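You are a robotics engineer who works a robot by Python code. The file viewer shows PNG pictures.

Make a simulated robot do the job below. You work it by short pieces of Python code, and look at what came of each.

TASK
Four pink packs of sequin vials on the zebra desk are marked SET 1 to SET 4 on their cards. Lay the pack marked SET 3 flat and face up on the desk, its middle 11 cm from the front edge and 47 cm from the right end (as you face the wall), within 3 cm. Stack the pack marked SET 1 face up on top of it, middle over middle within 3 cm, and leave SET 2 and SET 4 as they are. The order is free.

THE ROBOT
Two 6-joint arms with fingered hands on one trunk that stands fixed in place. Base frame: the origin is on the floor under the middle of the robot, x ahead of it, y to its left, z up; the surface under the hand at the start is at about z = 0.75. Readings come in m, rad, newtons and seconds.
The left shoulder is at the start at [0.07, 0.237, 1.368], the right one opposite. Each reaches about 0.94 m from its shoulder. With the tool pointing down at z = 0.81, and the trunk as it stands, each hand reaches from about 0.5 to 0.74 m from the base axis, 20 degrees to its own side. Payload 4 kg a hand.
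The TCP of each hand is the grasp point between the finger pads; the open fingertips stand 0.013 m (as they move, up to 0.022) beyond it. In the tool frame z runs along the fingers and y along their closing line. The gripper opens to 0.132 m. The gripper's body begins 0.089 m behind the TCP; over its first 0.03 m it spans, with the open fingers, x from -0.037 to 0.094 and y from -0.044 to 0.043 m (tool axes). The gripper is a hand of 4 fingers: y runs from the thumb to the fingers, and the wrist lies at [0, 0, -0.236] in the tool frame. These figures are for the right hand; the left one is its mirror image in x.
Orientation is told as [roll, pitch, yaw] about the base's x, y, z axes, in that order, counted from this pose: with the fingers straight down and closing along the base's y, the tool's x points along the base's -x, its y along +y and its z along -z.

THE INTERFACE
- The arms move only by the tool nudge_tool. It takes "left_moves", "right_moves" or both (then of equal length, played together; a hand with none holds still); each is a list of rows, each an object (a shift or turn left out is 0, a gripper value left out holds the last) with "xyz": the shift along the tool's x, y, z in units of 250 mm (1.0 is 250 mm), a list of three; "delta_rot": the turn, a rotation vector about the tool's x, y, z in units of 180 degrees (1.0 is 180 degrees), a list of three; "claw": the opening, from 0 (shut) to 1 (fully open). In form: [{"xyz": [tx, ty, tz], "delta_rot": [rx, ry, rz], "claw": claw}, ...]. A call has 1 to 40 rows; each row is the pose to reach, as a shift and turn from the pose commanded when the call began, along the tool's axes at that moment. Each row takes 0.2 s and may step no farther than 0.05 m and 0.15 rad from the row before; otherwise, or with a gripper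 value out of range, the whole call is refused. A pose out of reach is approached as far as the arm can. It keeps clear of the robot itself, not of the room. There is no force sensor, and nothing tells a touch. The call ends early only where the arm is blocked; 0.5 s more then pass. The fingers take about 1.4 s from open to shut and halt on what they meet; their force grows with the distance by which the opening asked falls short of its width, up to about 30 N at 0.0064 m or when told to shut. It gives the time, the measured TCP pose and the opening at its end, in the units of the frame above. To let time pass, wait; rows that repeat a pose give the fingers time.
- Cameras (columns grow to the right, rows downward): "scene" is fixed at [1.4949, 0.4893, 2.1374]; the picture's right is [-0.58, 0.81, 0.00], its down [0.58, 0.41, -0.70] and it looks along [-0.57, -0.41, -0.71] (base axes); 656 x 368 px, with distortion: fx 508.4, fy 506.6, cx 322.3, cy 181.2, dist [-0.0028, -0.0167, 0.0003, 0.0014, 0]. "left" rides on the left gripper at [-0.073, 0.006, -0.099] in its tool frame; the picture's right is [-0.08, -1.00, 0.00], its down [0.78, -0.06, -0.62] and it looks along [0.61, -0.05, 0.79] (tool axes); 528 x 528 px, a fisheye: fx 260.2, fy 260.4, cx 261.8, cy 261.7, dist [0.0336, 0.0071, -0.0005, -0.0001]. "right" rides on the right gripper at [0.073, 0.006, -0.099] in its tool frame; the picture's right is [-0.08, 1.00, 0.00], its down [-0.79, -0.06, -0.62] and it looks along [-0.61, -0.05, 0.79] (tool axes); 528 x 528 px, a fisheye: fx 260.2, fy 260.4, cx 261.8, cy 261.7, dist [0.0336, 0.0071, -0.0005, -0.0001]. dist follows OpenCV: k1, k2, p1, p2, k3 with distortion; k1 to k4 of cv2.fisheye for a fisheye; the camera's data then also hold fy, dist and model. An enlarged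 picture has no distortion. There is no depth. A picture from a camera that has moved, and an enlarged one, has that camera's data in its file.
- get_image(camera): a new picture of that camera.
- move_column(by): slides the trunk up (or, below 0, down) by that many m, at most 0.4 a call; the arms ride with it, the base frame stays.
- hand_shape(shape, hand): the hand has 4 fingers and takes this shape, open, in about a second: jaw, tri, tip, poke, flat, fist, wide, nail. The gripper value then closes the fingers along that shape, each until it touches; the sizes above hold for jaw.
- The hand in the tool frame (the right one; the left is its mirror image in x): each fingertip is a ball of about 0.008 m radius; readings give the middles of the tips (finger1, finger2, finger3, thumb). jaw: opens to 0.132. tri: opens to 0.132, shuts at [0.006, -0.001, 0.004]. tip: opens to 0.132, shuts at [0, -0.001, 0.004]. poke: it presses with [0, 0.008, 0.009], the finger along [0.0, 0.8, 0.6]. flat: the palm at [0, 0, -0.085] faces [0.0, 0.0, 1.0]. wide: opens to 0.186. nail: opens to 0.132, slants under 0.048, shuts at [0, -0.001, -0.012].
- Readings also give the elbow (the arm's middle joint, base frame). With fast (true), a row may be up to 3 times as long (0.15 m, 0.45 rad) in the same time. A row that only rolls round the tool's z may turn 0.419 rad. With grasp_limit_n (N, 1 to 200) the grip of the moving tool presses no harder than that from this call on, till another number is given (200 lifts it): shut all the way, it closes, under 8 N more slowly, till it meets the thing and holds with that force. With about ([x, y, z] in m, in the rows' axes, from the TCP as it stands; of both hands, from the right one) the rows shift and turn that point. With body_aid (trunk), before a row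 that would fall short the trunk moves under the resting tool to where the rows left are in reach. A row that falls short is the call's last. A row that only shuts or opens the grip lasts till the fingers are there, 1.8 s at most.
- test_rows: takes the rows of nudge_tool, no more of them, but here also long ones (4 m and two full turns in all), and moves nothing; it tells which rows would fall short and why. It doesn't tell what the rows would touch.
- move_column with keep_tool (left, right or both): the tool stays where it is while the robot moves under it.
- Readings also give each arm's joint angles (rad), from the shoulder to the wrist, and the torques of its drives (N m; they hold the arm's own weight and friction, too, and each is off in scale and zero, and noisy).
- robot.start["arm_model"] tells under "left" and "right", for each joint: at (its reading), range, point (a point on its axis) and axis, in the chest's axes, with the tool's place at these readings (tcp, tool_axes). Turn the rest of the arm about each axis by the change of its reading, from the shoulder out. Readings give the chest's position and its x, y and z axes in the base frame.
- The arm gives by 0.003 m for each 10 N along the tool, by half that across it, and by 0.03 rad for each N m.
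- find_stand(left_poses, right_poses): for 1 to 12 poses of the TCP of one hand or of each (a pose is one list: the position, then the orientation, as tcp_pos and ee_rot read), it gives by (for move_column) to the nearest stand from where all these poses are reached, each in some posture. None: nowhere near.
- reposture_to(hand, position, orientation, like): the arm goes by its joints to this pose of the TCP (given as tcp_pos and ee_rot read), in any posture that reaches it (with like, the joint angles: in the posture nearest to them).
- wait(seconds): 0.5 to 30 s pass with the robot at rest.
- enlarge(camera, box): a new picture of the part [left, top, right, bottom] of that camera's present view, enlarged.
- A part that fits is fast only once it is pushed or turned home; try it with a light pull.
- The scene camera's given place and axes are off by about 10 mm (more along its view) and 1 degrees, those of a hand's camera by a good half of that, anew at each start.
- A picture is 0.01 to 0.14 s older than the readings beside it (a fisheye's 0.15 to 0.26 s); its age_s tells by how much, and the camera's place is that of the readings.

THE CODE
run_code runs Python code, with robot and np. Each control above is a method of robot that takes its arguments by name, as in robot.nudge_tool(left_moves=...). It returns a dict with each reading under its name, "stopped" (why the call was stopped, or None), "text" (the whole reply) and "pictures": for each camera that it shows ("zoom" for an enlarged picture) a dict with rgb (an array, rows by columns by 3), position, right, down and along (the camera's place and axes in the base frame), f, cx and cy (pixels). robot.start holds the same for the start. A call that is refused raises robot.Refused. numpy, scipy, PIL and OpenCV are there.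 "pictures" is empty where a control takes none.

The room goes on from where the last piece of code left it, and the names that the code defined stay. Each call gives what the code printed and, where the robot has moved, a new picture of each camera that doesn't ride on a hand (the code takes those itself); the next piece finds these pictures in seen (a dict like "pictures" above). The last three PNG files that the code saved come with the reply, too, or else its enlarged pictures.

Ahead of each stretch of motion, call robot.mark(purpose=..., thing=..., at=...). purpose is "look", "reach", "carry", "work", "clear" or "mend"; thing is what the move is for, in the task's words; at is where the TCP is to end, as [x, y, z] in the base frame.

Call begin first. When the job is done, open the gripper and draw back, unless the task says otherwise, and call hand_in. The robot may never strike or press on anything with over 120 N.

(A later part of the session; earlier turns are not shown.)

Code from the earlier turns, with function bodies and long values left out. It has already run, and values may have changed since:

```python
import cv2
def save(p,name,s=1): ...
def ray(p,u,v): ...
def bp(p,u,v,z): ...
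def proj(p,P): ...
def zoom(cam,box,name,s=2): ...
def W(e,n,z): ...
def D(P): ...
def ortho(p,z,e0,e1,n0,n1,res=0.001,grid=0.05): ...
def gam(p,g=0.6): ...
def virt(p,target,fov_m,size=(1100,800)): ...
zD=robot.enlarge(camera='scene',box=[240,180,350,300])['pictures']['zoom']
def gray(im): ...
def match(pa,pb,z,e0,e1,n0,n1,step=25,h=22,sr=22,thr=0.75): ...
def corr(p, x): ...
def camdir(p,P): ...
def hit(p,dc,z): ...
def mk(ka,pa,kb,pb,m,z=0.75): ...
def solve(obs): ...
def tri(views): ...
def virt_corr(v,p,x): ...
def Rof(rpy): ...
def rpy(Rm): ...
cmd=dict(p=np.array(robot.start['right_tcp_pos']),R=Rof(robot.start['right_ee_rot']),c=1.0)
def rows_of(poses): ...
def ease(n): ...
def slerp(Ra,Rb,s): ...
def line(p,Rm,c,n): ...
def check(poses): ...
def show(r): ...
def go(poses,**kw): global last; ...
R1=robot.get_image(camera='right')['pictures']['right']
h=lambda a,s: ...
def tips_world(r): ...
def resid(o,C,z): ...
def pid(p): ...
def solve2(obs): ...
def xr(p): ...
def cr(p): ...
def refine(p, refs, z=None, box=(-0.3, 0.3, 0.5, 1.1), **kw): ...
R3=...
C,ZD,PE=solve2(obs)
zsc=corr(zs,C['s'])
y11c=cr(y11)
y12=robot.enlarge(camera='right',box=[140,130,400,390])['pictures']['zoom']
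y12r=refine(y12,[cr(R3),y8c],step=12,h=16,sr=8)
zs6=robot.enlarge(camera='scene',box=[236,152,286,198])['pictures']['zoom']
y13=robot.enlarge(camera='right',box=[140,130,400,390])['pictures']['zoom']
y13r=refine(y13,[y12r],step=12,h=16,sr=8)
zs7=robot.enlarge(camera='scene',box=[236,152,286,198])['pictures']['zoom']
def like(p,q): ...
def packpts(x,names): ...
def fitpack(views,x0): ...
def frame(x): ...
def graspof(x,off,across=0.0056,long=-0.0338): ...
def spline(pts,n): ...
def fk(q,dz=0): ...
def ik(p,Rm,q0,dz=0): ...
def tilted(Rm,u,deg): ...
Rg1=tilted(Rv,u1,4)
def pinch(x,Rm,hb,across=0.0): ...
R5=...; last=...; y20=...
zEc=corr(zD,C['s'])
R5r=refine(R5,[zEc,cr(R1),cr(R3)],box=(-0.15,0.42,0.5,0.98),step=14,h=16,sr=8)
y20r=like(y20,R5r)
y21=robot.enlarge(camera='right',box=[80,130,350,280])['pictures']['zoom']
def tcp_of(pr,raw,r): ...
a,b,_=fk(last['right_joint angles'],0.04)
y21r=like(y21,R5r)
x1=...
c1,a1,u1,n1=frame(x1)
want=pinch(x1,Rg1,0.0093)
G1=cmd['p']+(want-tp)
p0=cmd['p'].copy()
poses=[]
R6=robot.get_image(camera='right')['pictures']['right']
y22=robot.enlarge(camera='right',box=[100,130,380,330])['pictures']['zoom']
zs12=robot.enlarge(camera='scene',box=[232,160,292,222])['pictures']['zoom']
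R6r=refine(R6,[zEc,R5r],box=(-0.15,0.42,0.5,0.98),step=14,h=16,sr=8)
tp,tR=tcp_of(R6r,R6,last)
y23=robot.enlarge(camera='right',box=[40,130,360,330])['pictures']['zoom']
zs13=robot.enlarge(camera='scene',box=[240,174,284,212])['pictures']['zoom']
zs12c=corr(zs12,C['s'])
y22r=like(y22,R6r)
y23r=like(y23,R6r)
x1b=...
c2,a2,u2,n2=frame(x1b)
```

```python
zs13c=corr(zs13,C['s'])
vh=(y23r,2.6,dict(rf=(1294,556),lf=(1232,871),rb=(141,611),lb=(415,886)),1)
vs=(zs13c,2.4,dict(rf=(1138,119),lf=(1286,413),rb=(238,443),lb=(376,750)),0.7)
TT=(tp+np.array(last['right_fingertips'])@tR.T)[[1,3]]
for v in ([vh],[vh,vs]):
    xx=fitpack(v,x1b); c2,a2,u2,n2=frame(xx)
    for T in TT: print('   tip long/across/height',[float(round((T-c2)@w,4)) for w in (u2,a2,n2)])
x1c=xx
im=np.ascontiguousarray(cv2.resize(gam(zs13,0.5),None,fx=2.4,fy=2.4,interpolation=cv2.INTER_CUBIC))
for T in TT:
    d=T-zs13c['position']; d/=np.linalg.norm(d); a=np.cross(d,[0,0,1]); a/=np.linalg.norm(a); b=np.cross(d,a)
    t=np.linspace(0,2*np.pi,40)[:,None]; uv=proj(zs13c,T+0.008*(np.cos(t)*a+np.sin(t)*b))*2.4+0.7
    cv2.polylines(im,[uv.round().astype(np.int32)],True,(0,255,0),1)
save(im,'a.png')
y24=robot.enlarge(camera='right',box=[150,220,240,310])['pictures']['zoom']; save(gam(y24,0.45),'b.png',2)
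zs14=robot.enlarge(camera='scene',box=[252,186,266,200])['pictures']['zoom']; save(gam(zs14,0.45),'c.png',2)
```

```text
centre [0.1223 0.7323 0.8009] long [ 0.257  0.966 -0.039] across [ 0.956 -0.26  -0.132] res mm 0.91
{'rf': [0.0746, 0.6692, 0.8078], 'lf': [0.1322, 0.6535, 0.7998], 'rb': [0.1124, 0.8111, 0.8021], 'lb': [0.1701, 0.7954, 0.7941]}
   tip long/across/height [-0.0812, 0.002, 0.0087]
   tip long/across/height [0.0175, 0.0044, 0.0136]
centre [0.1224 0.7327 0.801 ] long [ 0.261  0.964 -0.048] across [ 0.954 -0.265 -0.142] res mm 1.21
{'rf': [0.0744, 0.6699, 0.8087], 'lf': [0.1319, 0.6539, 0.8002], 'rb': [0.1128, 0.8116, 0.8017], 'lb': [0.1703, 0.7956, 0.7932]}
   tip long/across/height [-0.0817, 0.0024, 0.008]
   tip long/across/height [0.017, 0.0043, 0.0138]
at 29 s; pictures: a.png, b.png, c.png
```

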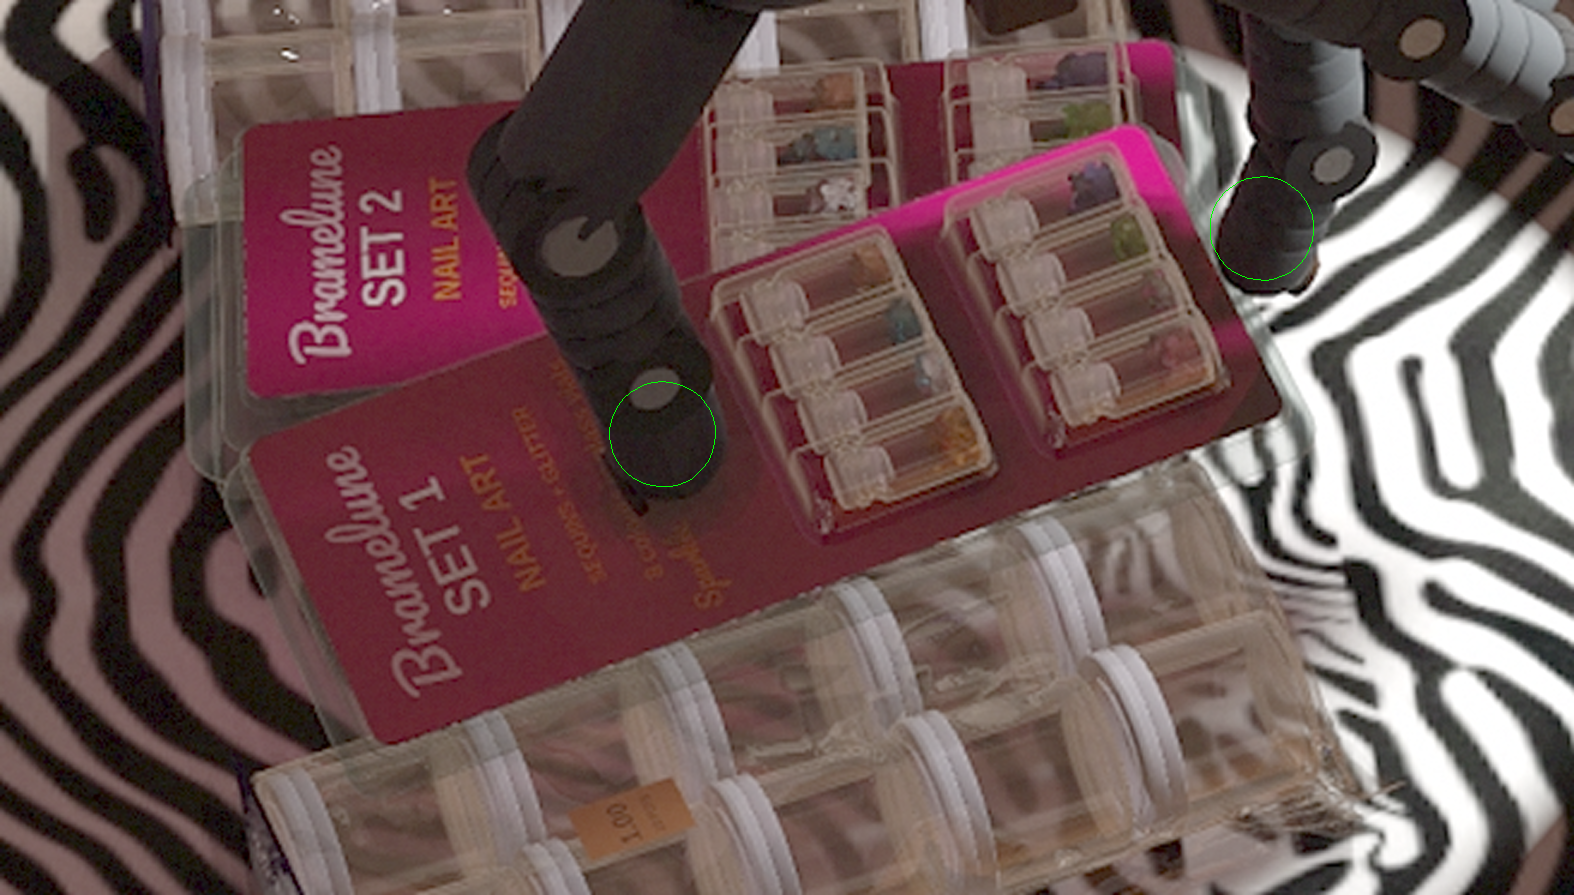

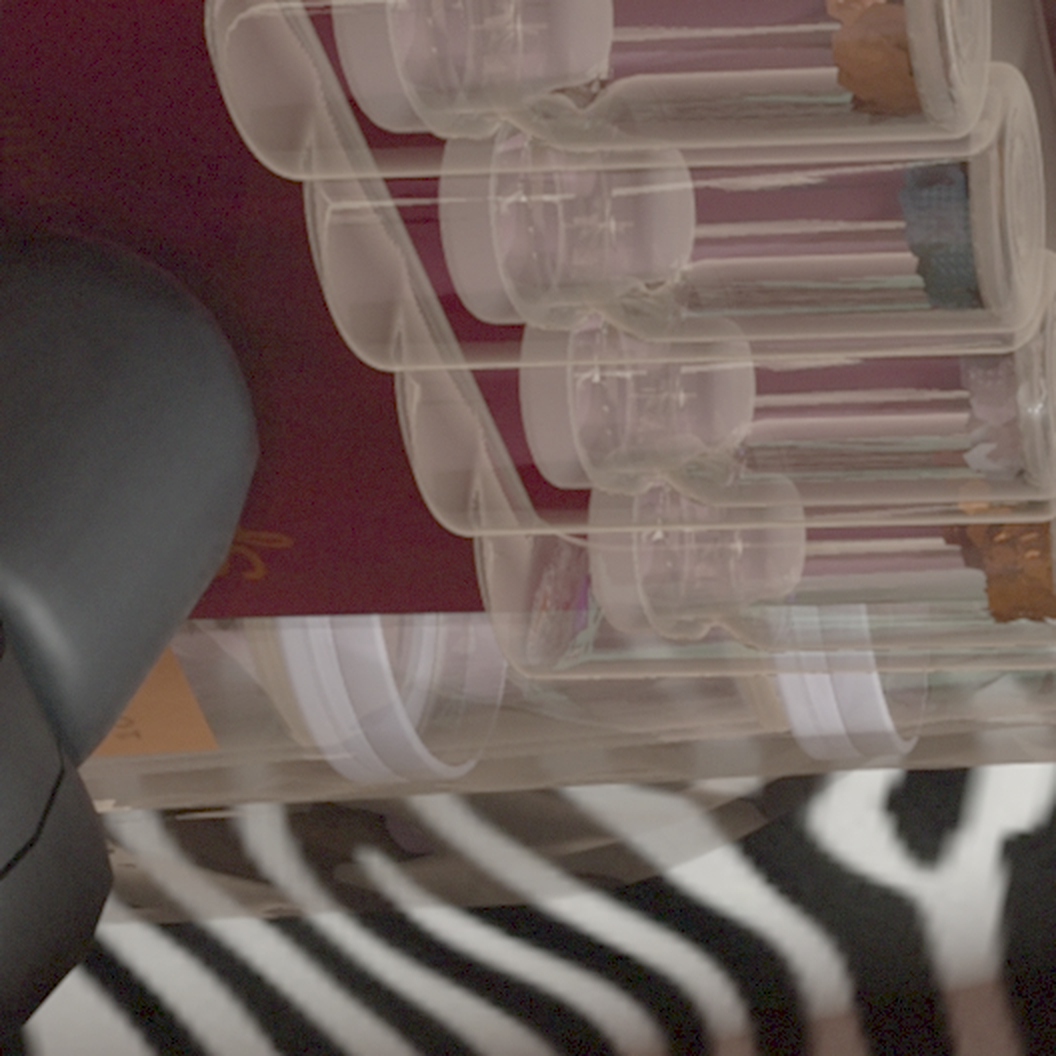

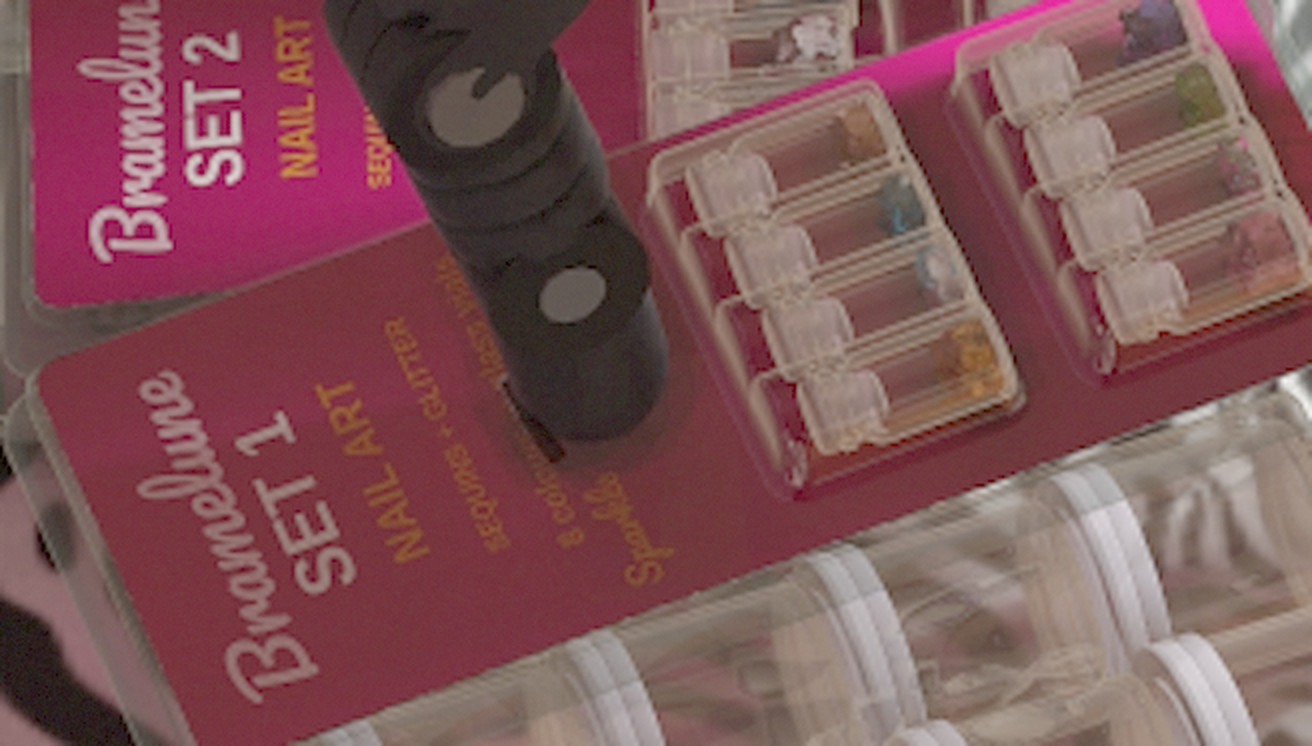

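```python
def overlay(p,s,Ts,name,crop=None,up=1):
    im=np.ascontiguousarray(cv2.resize(gam(p,0.45),None,fx=s,fy=s,interpolation=cv2.INTER_CUBIC))
    for TT_,col in Ts:
      for T in TT_:
        d=T-p['position']; d/=np.linalg.norm(d); a=np.cross(d,[0,0,1]); a/=np.linalg.norm(a); b=np.cross(d,a)
        t=np.linspace(0,2*np.pi,40)[:,None]; uv=(proj(p,T+0.008*(np.cos(t)*a+np.sin(t)*b))+0.5)*s-0.5
        cv2.polylines(im,[uv.round().astype(np.int32)],True,col,1)
    if crop: im=im[crop[1]:crop[3],crop[0]:crop[2]]
    save(im,name,up)
r13=dict(right_tcp_pos=W(-0.0059,0.7046,0.8068),right_ee_rot=[0.0,0.002,0.826]); t13=np.array([[0.0004,0.0401,0.0054],[-0.0001,-0.0426,0.0042]])
tp13,tR13=tcp_of(y13r,y13,r13); print(D(tp13))
r12=dict(right_tcp_pos=W(-0.0083,0.7055,0.8055),right_ee_rot=[-0.005,-0.001,0.828]); t12=np.array([[0.0,0.0473,0.0053],[-0.0004,-0.0534,0.0042]])
tp12,tR12=tcp_of(y12r,y12,r12); print(D(tp12))
overlay(corr(zs7,C['s']),4.4,[(tp13+t13@tR13.T,(0,255,0))],'a.png',(900,200,2300,900))
overlay(corr(zs6,C['s']),4.4,[(tp12+t12@tR12.T,(0,255,0))],'b.png',(900,200,2300,900))
overlay(zs13c,3.6,[(TT,(0,255,0)),(tips_world(last)[[1,3]],(255,255,0))],'c.png',(700,150,2100,850))
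print(zs7['f']*4.4,zs13['f']*3.6, y22['age_s'],zs13['age_s'],y13['age_s'])
```

```text
[-0.00540222  0.70481356  0.80750008]
[-0.00793795  0.70396019  0.80599671]
18060.24 17892.36 0.21 0.05 0.2
at 29 s; pictures: a.png, b.png, c.png
```

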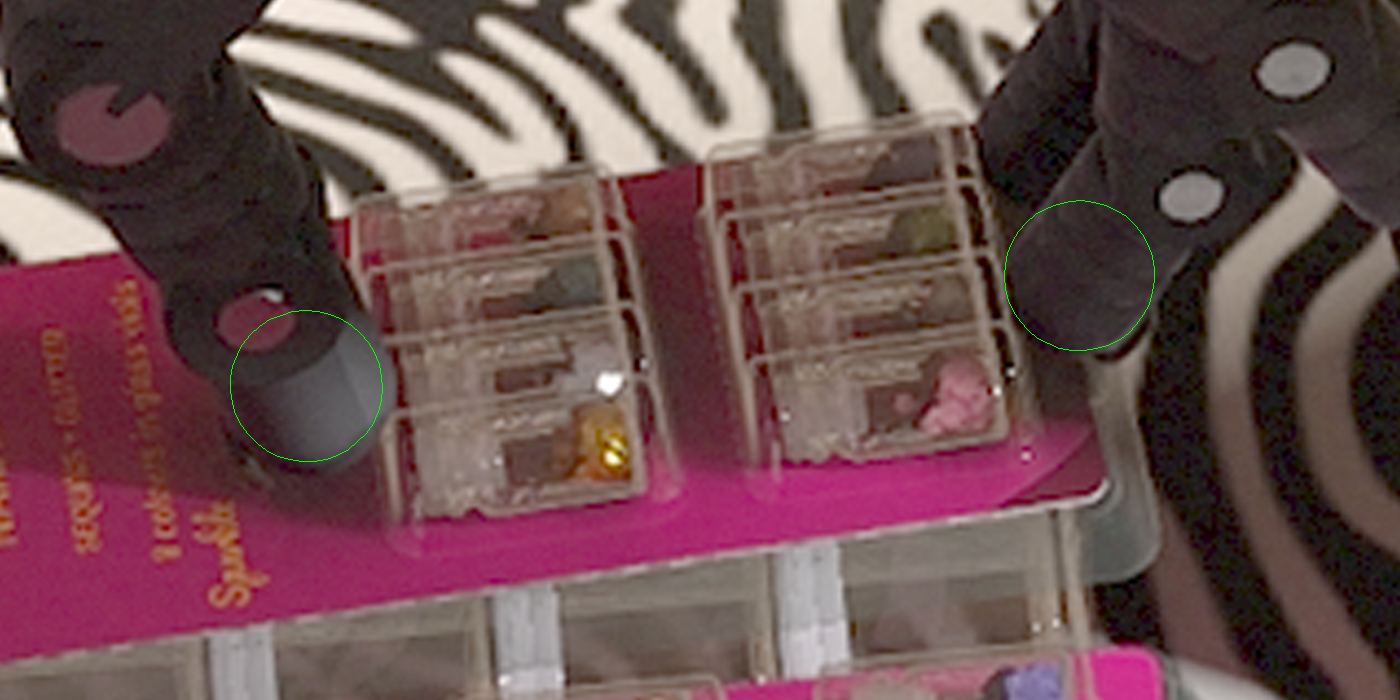

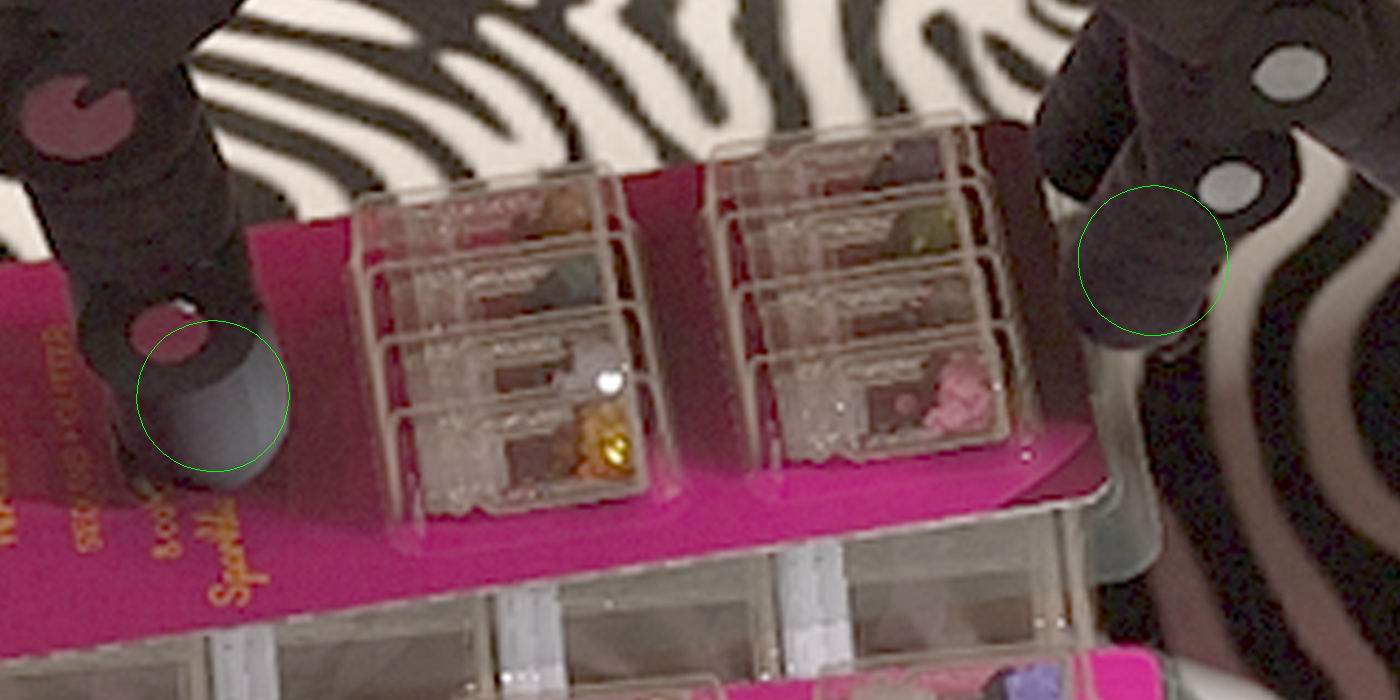

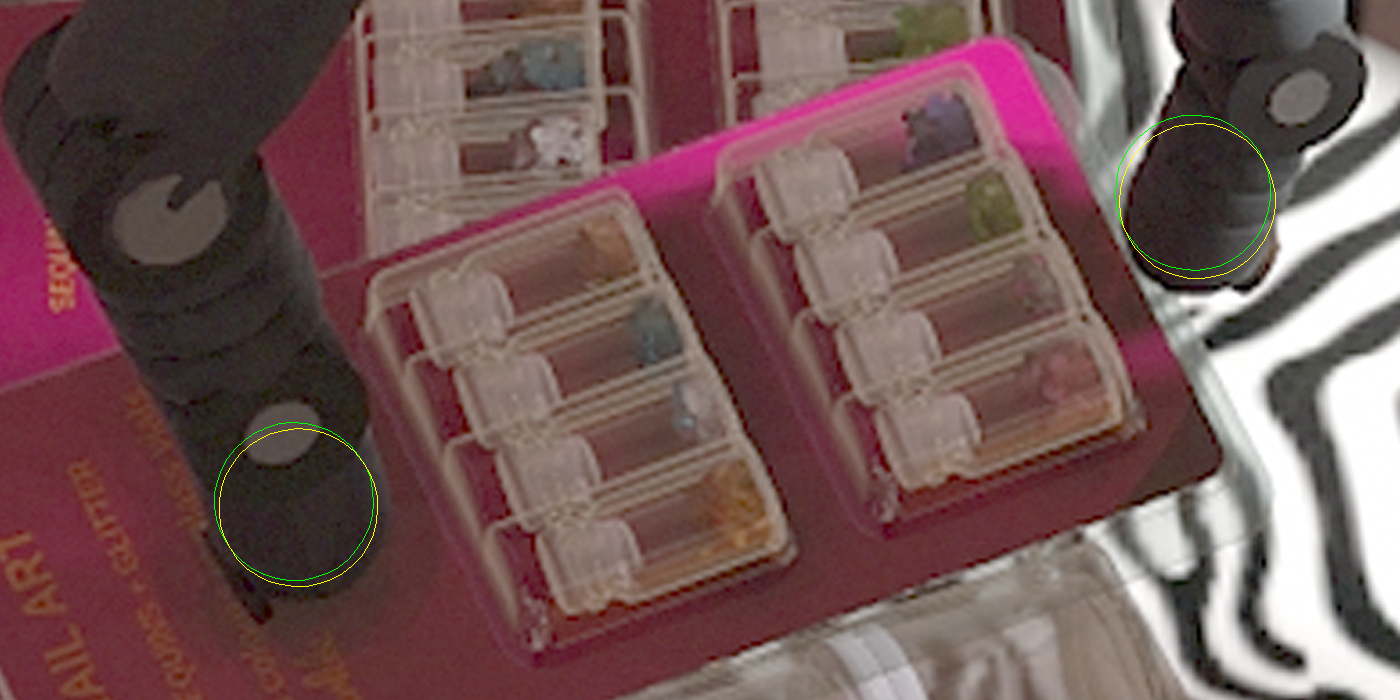

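```python
p0=cmd['p'].copy()
r=go([(p0,Rg1,0.55),(p0+[0,0,-0.0012],Rg1,0.545),(p0+[0,0,-0.003],Rg1,0.545),(p0+[0,0,-0.003],Rg1,0.0)],grasp_limit_n=15)
R7=robot.get_image(camera='right')['pictures']['right']
y25=robot.enlarge(camera='right',box=[40,130,360,330])['pictures']['zoom']; save(gam(y25,0.55),'a.png',2.6)
zs15=robot.enlarge(camera='scene',box=[240,174,284,212])['pictures']['zoom']; save(gam(zs15,0.55),'b.png',2.4)
R7r=refine(R7,[zEc,R5r],box=(-0.15,0.42,0.5,0.98),step=14,h=16,sr=8)
tp,tR=tcp_of(R7r,R7,last); print(D(tp).round(4),rpy(tR).round(4))
```

```text
rows 4 max step 0.0018 max turn 0.0
stopped None clock 30.2
tcp [0.1184 0.6998 0.8162] cmd [0.1166 0.7008 0.8113] rot [-0.011, -0.072, 1.066] cmd [-0.    -0.07   1.064] gap 0.0664
tips [[0.0224, 0.0956, -0.0061], [0.0004, 0.0407, 0.0047], [-0.0231, 0.0936, -0.0047], [-0.0006, -0.0434, 0.0024]]
joints [0.424, 0.342, 0.0, 1.023, -2.763, 1.443, 0.321] tq [11.6, 5.86, 2.05, 3.68, -0.45, -0.16, 0.22] chest [0.0005, 0.0012, 1.4077]
800 matches, cost 133.5 x [ 0.6  1.3  1.1 -1.7  1.7  0.6] cam [0.0424 0.7099 0.9037] shift [ 1.6 -0.9  0. ]
[0.1201 0.6986 0.8163] [-0.0095 -0.0738  1.0665]
at 31 s; pictures: scene, a.png, b.png
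```

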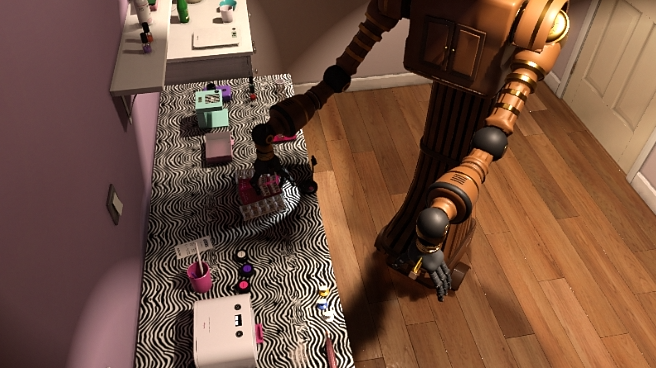

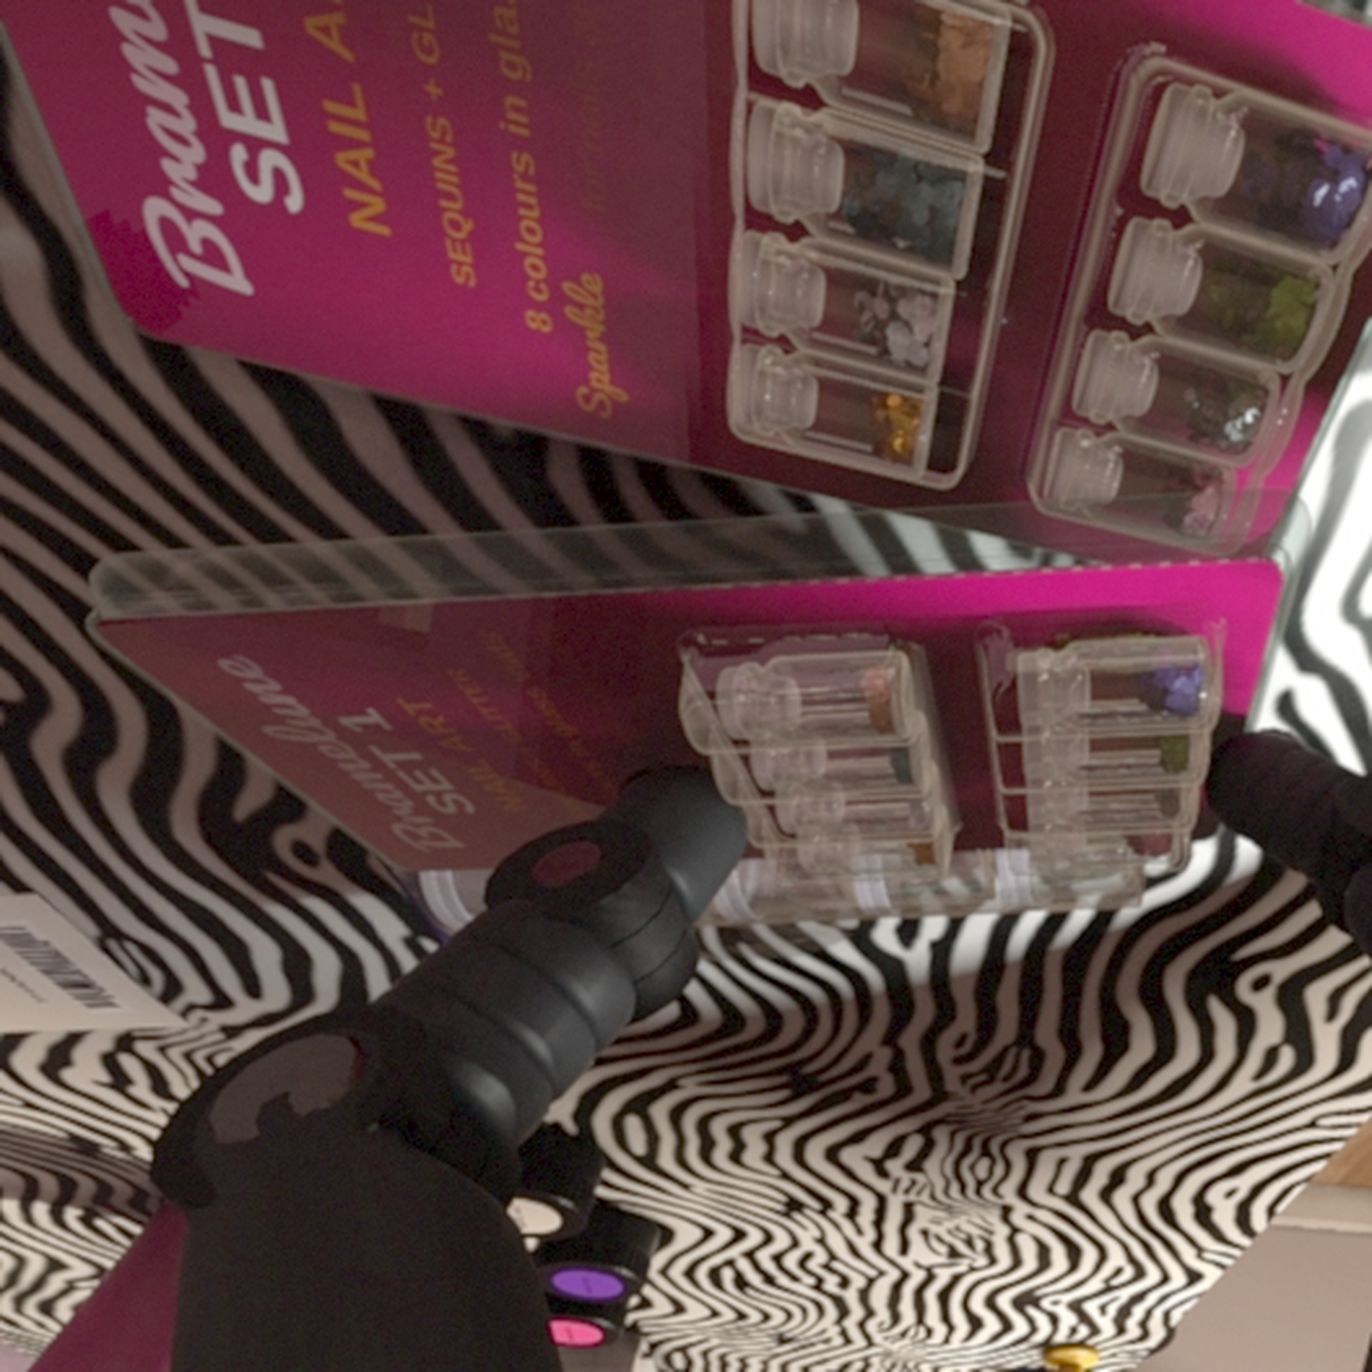

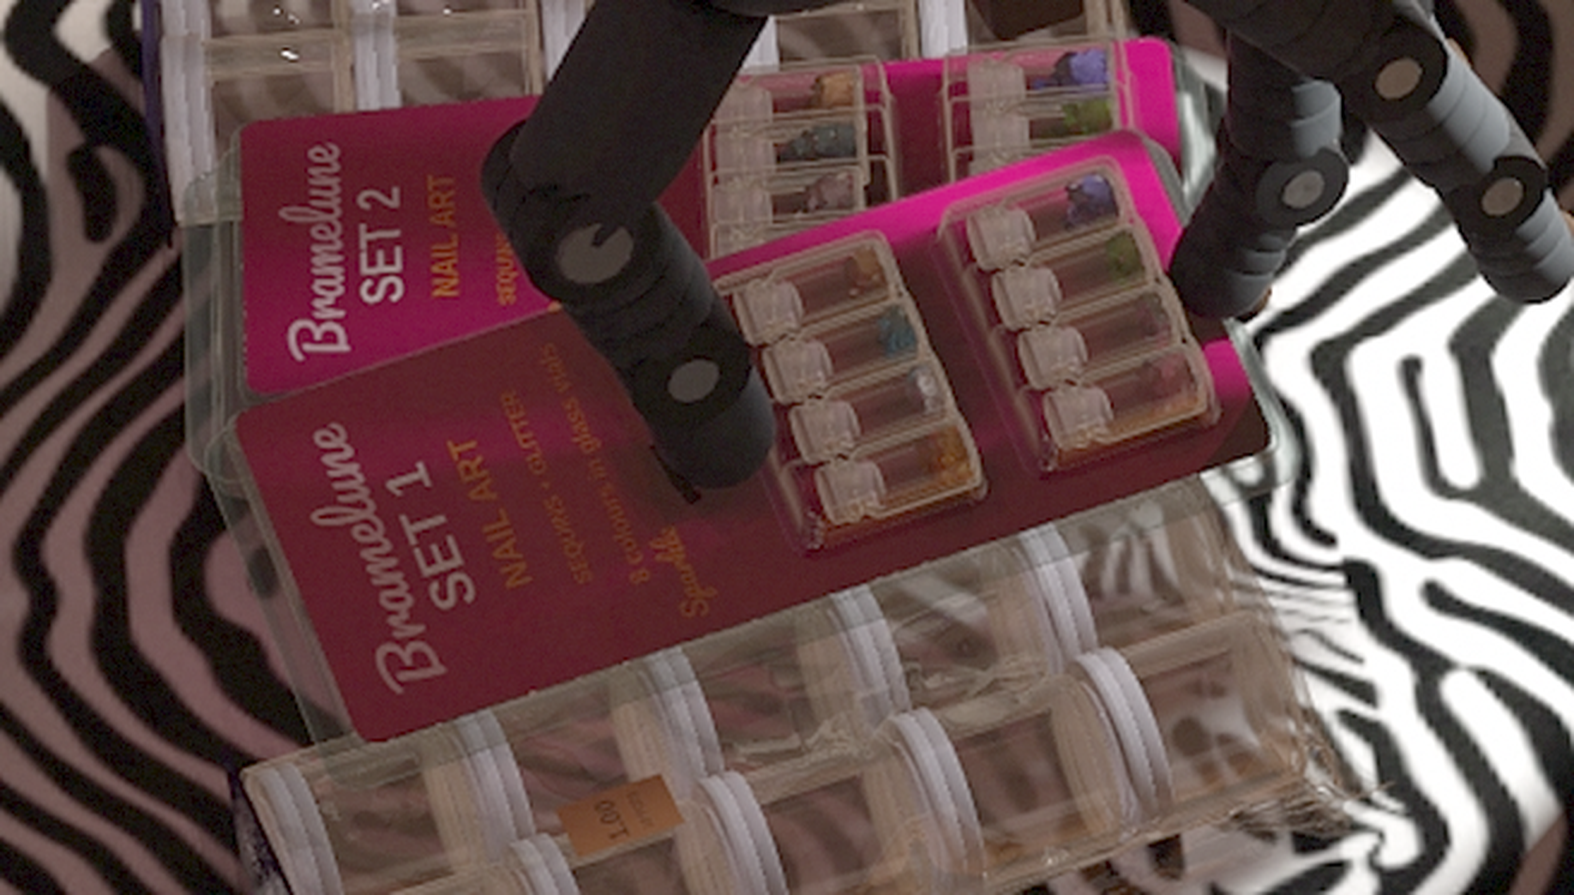

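```python
y25r=like(y25,R7r); zs15c=corr(zs15,C['s'])
vh=(y25r,2.6,dict(rf=(1284,556),lf=(1218,838),rb=(90,621),lb=(395,869)),1)
vs=(zs15c,2.4,dict(rf=(1141,126),lf=(1277,447),rb=(231,413),lb=(361,745)),0.7)
TT=(tp+np.array(last['right_fingertips'])@tR.T)[[1,3]]
for v in ([vh],[vh,vs]):
    xx=fitpack(v,x1); c2,a2,u2,n2=frame(xx)
    for T in TT: print('   tip long/across/height',[float(round((T-c2)@w,4)) for w in (u2,a2,n2)])
overlay(zs15c,3.6,[(TT,(0,255,0)),(tips_world(last)[[1,3]],(255,255,0))],'c.png',(700,150,2100,850))
y26=robot.enlarge(camera='right',box=[170,210,350,300])['pictures']['zoom']; save(gam(y26,0.45),'b.png',2.6)
```

```text
centre [0.1227 0.7337 0.8005] long [0.248 0.969 0.01 ] across [ 0.94  -0.238 -0.244] res mm 1.62
{'rf': [0.0762, 0.6697, 0.8071], 'lf': [0.1328, 0.6554, 0.7924], 'rb': [0.1126, 0.8121, 0.8085], 'lb': [0.1693, 0.7977, 0.7938]}
   tip long/across/height [-0.0752, 0.0019, 0.0124]
   tip long/across/height [0.0089, 0.0046, 0.0154]
centre [0.1226 0.734  0.8007] long [0.251 0.968 0.001] across [ 0.937 -0.243 -0.251] res mm 1.85
{'rf': [0.0759, 0.6702, 0.8082], 'lf': [0.1324, 0.6555, 0.793], 'rb': [0.1129, 0.8125, 0.8084], 'lb': [0.1694, 0.7978, 0.7933]}
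   tip long/across/height [-0.0755, 0.0024, 0.0116]
   tip long/across/height [0.0085, 0.0046, 0.0153]
at 31 s; pictures: c.png, b.png
```

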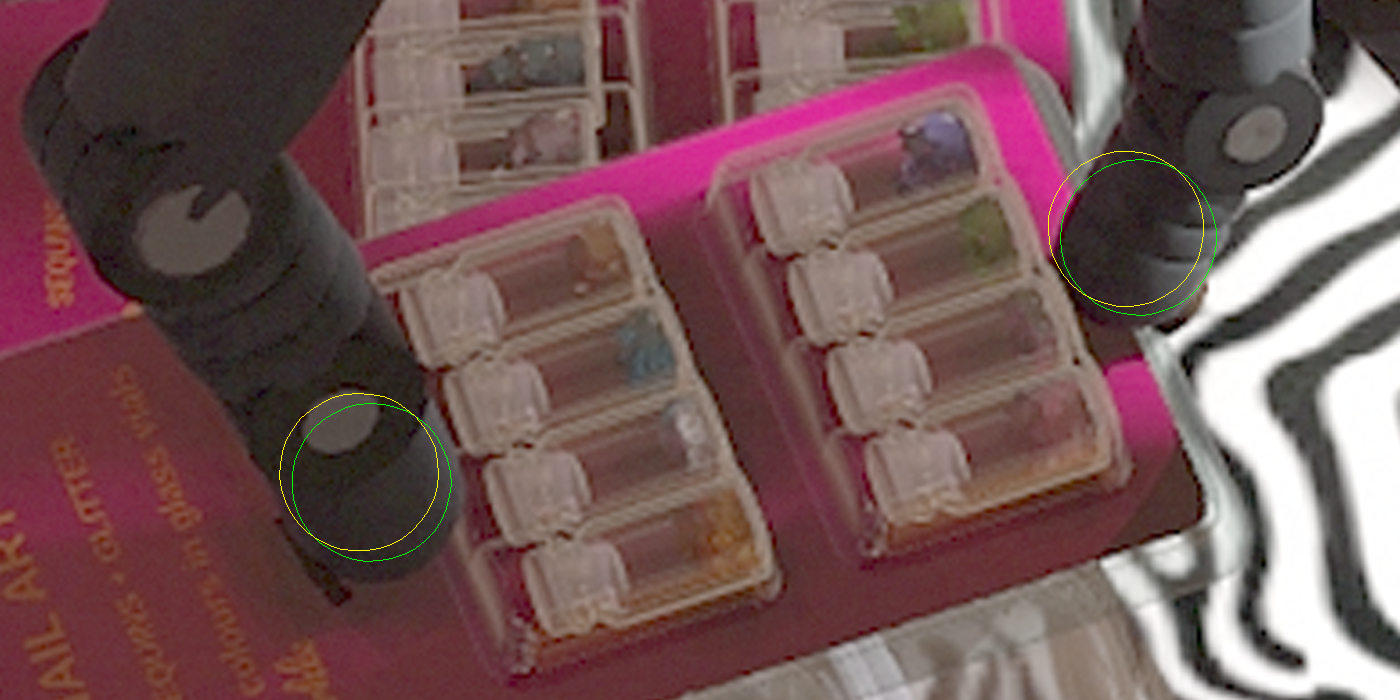

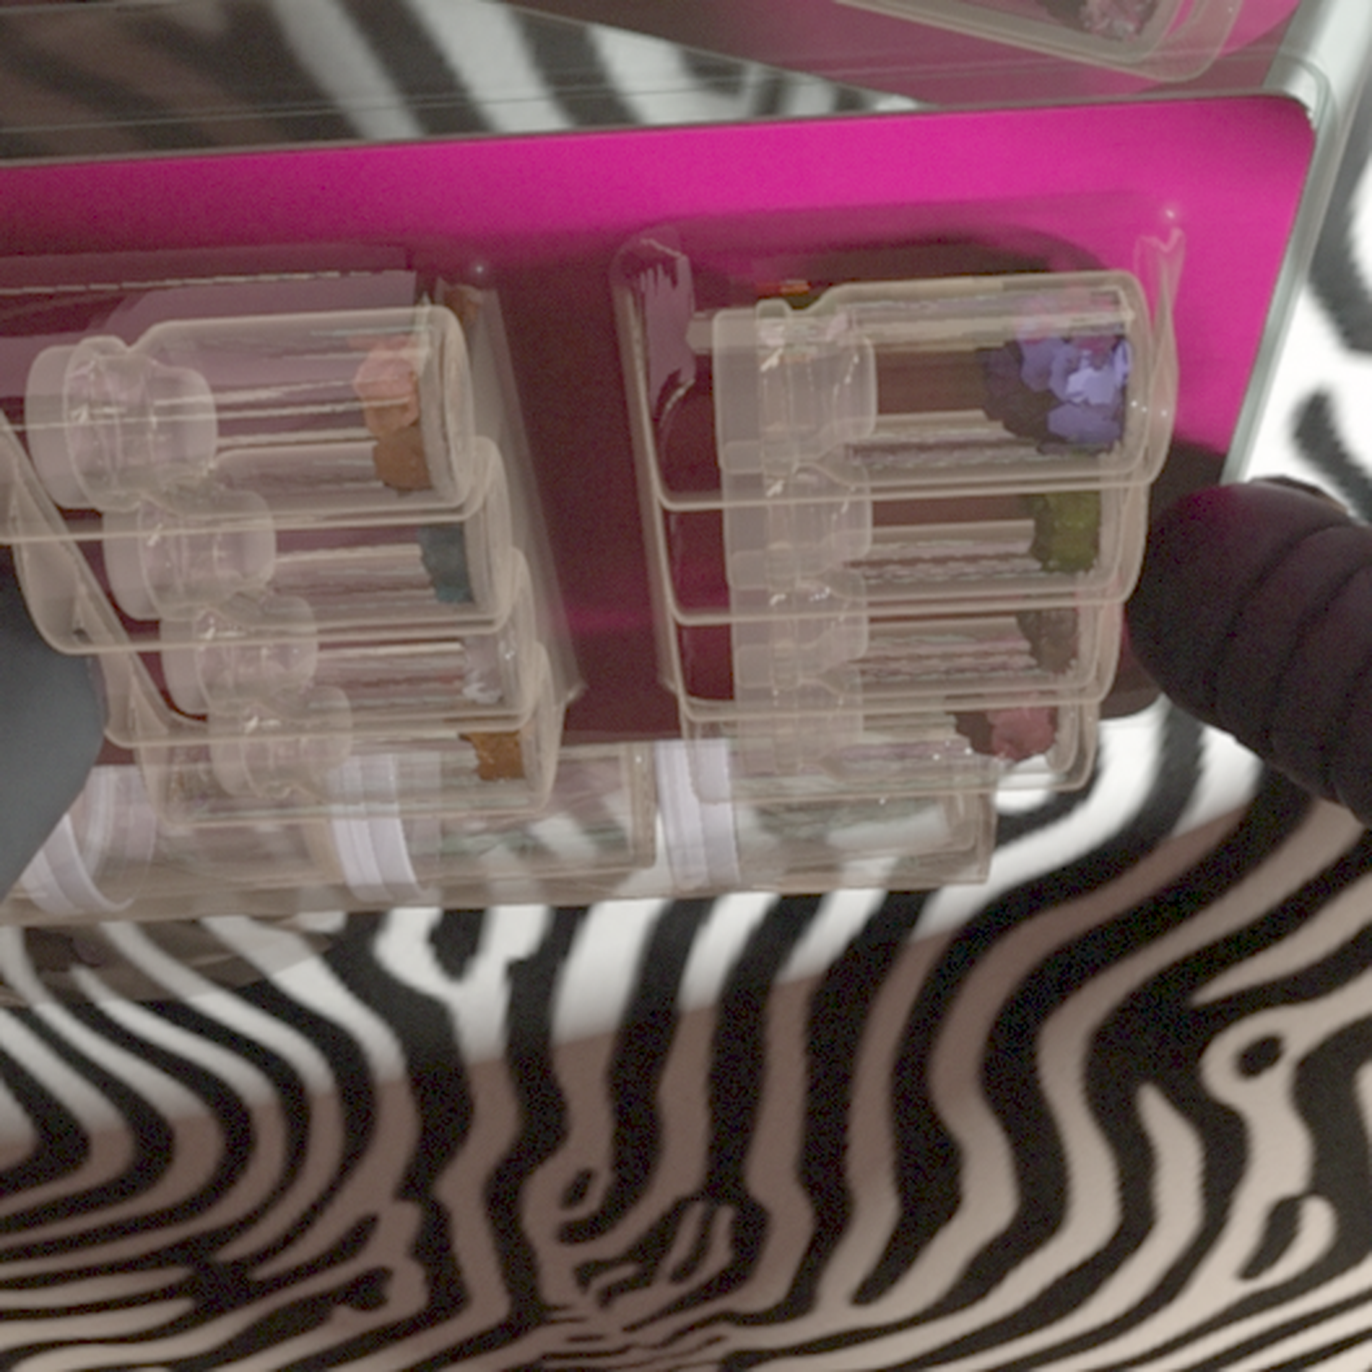

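```python
robot.mark(purpose='carry',thing='the pack marked SET 1',at=W(-0.228,0.595,0.799).tolist())
p0=cmd['p'].copy()
r=go([(p0+[0,0,dz],Rg1,0.0) for dz in (0.002,0.005,0.009,0.014,0.018,0.020)])
R8=robot.get_image(camera='right')['pictures']['right']
y27=robot.enlarge(camera='right',box=[40,130,360,330])['pictures']['zoom']; save(gam(y27,0.55),'a.png',2.6)
zs16=robot.enlarge(camera='scene',box=[240,172,284,210])['pictures']['zoom']; save(gam(zs16,0.55),'b.png',2.4)
```

```text
rows 6 max step 0.005 max turn 0.0
stopped None clock 32.6
tcp [0.118  0.6991 0.8319] cmd [0.1166 0.7008 0.8313] rot [-0.002, -0.072, 1.063] cmd [-0.    -0.07   1.064] gap 0.0767
tips [[0.0228, 0.0779, 0.0027], [-0.0001, 0.0395, 0.0046], [-0.0231, 0.0773, 0.004], [-0.0005, -0.0424, 0.0039]]
joints [0.419, 0.353, 0.0, 1.08, -2.754, 1.499, 0.34] tq [15.27, 6.49, 2.01, 7.04, -0.08, -0.4, 0.24] chest [0.0011, -0.0, 1.4065]
at 33 s; pictures: scene, a.png, b.png
```

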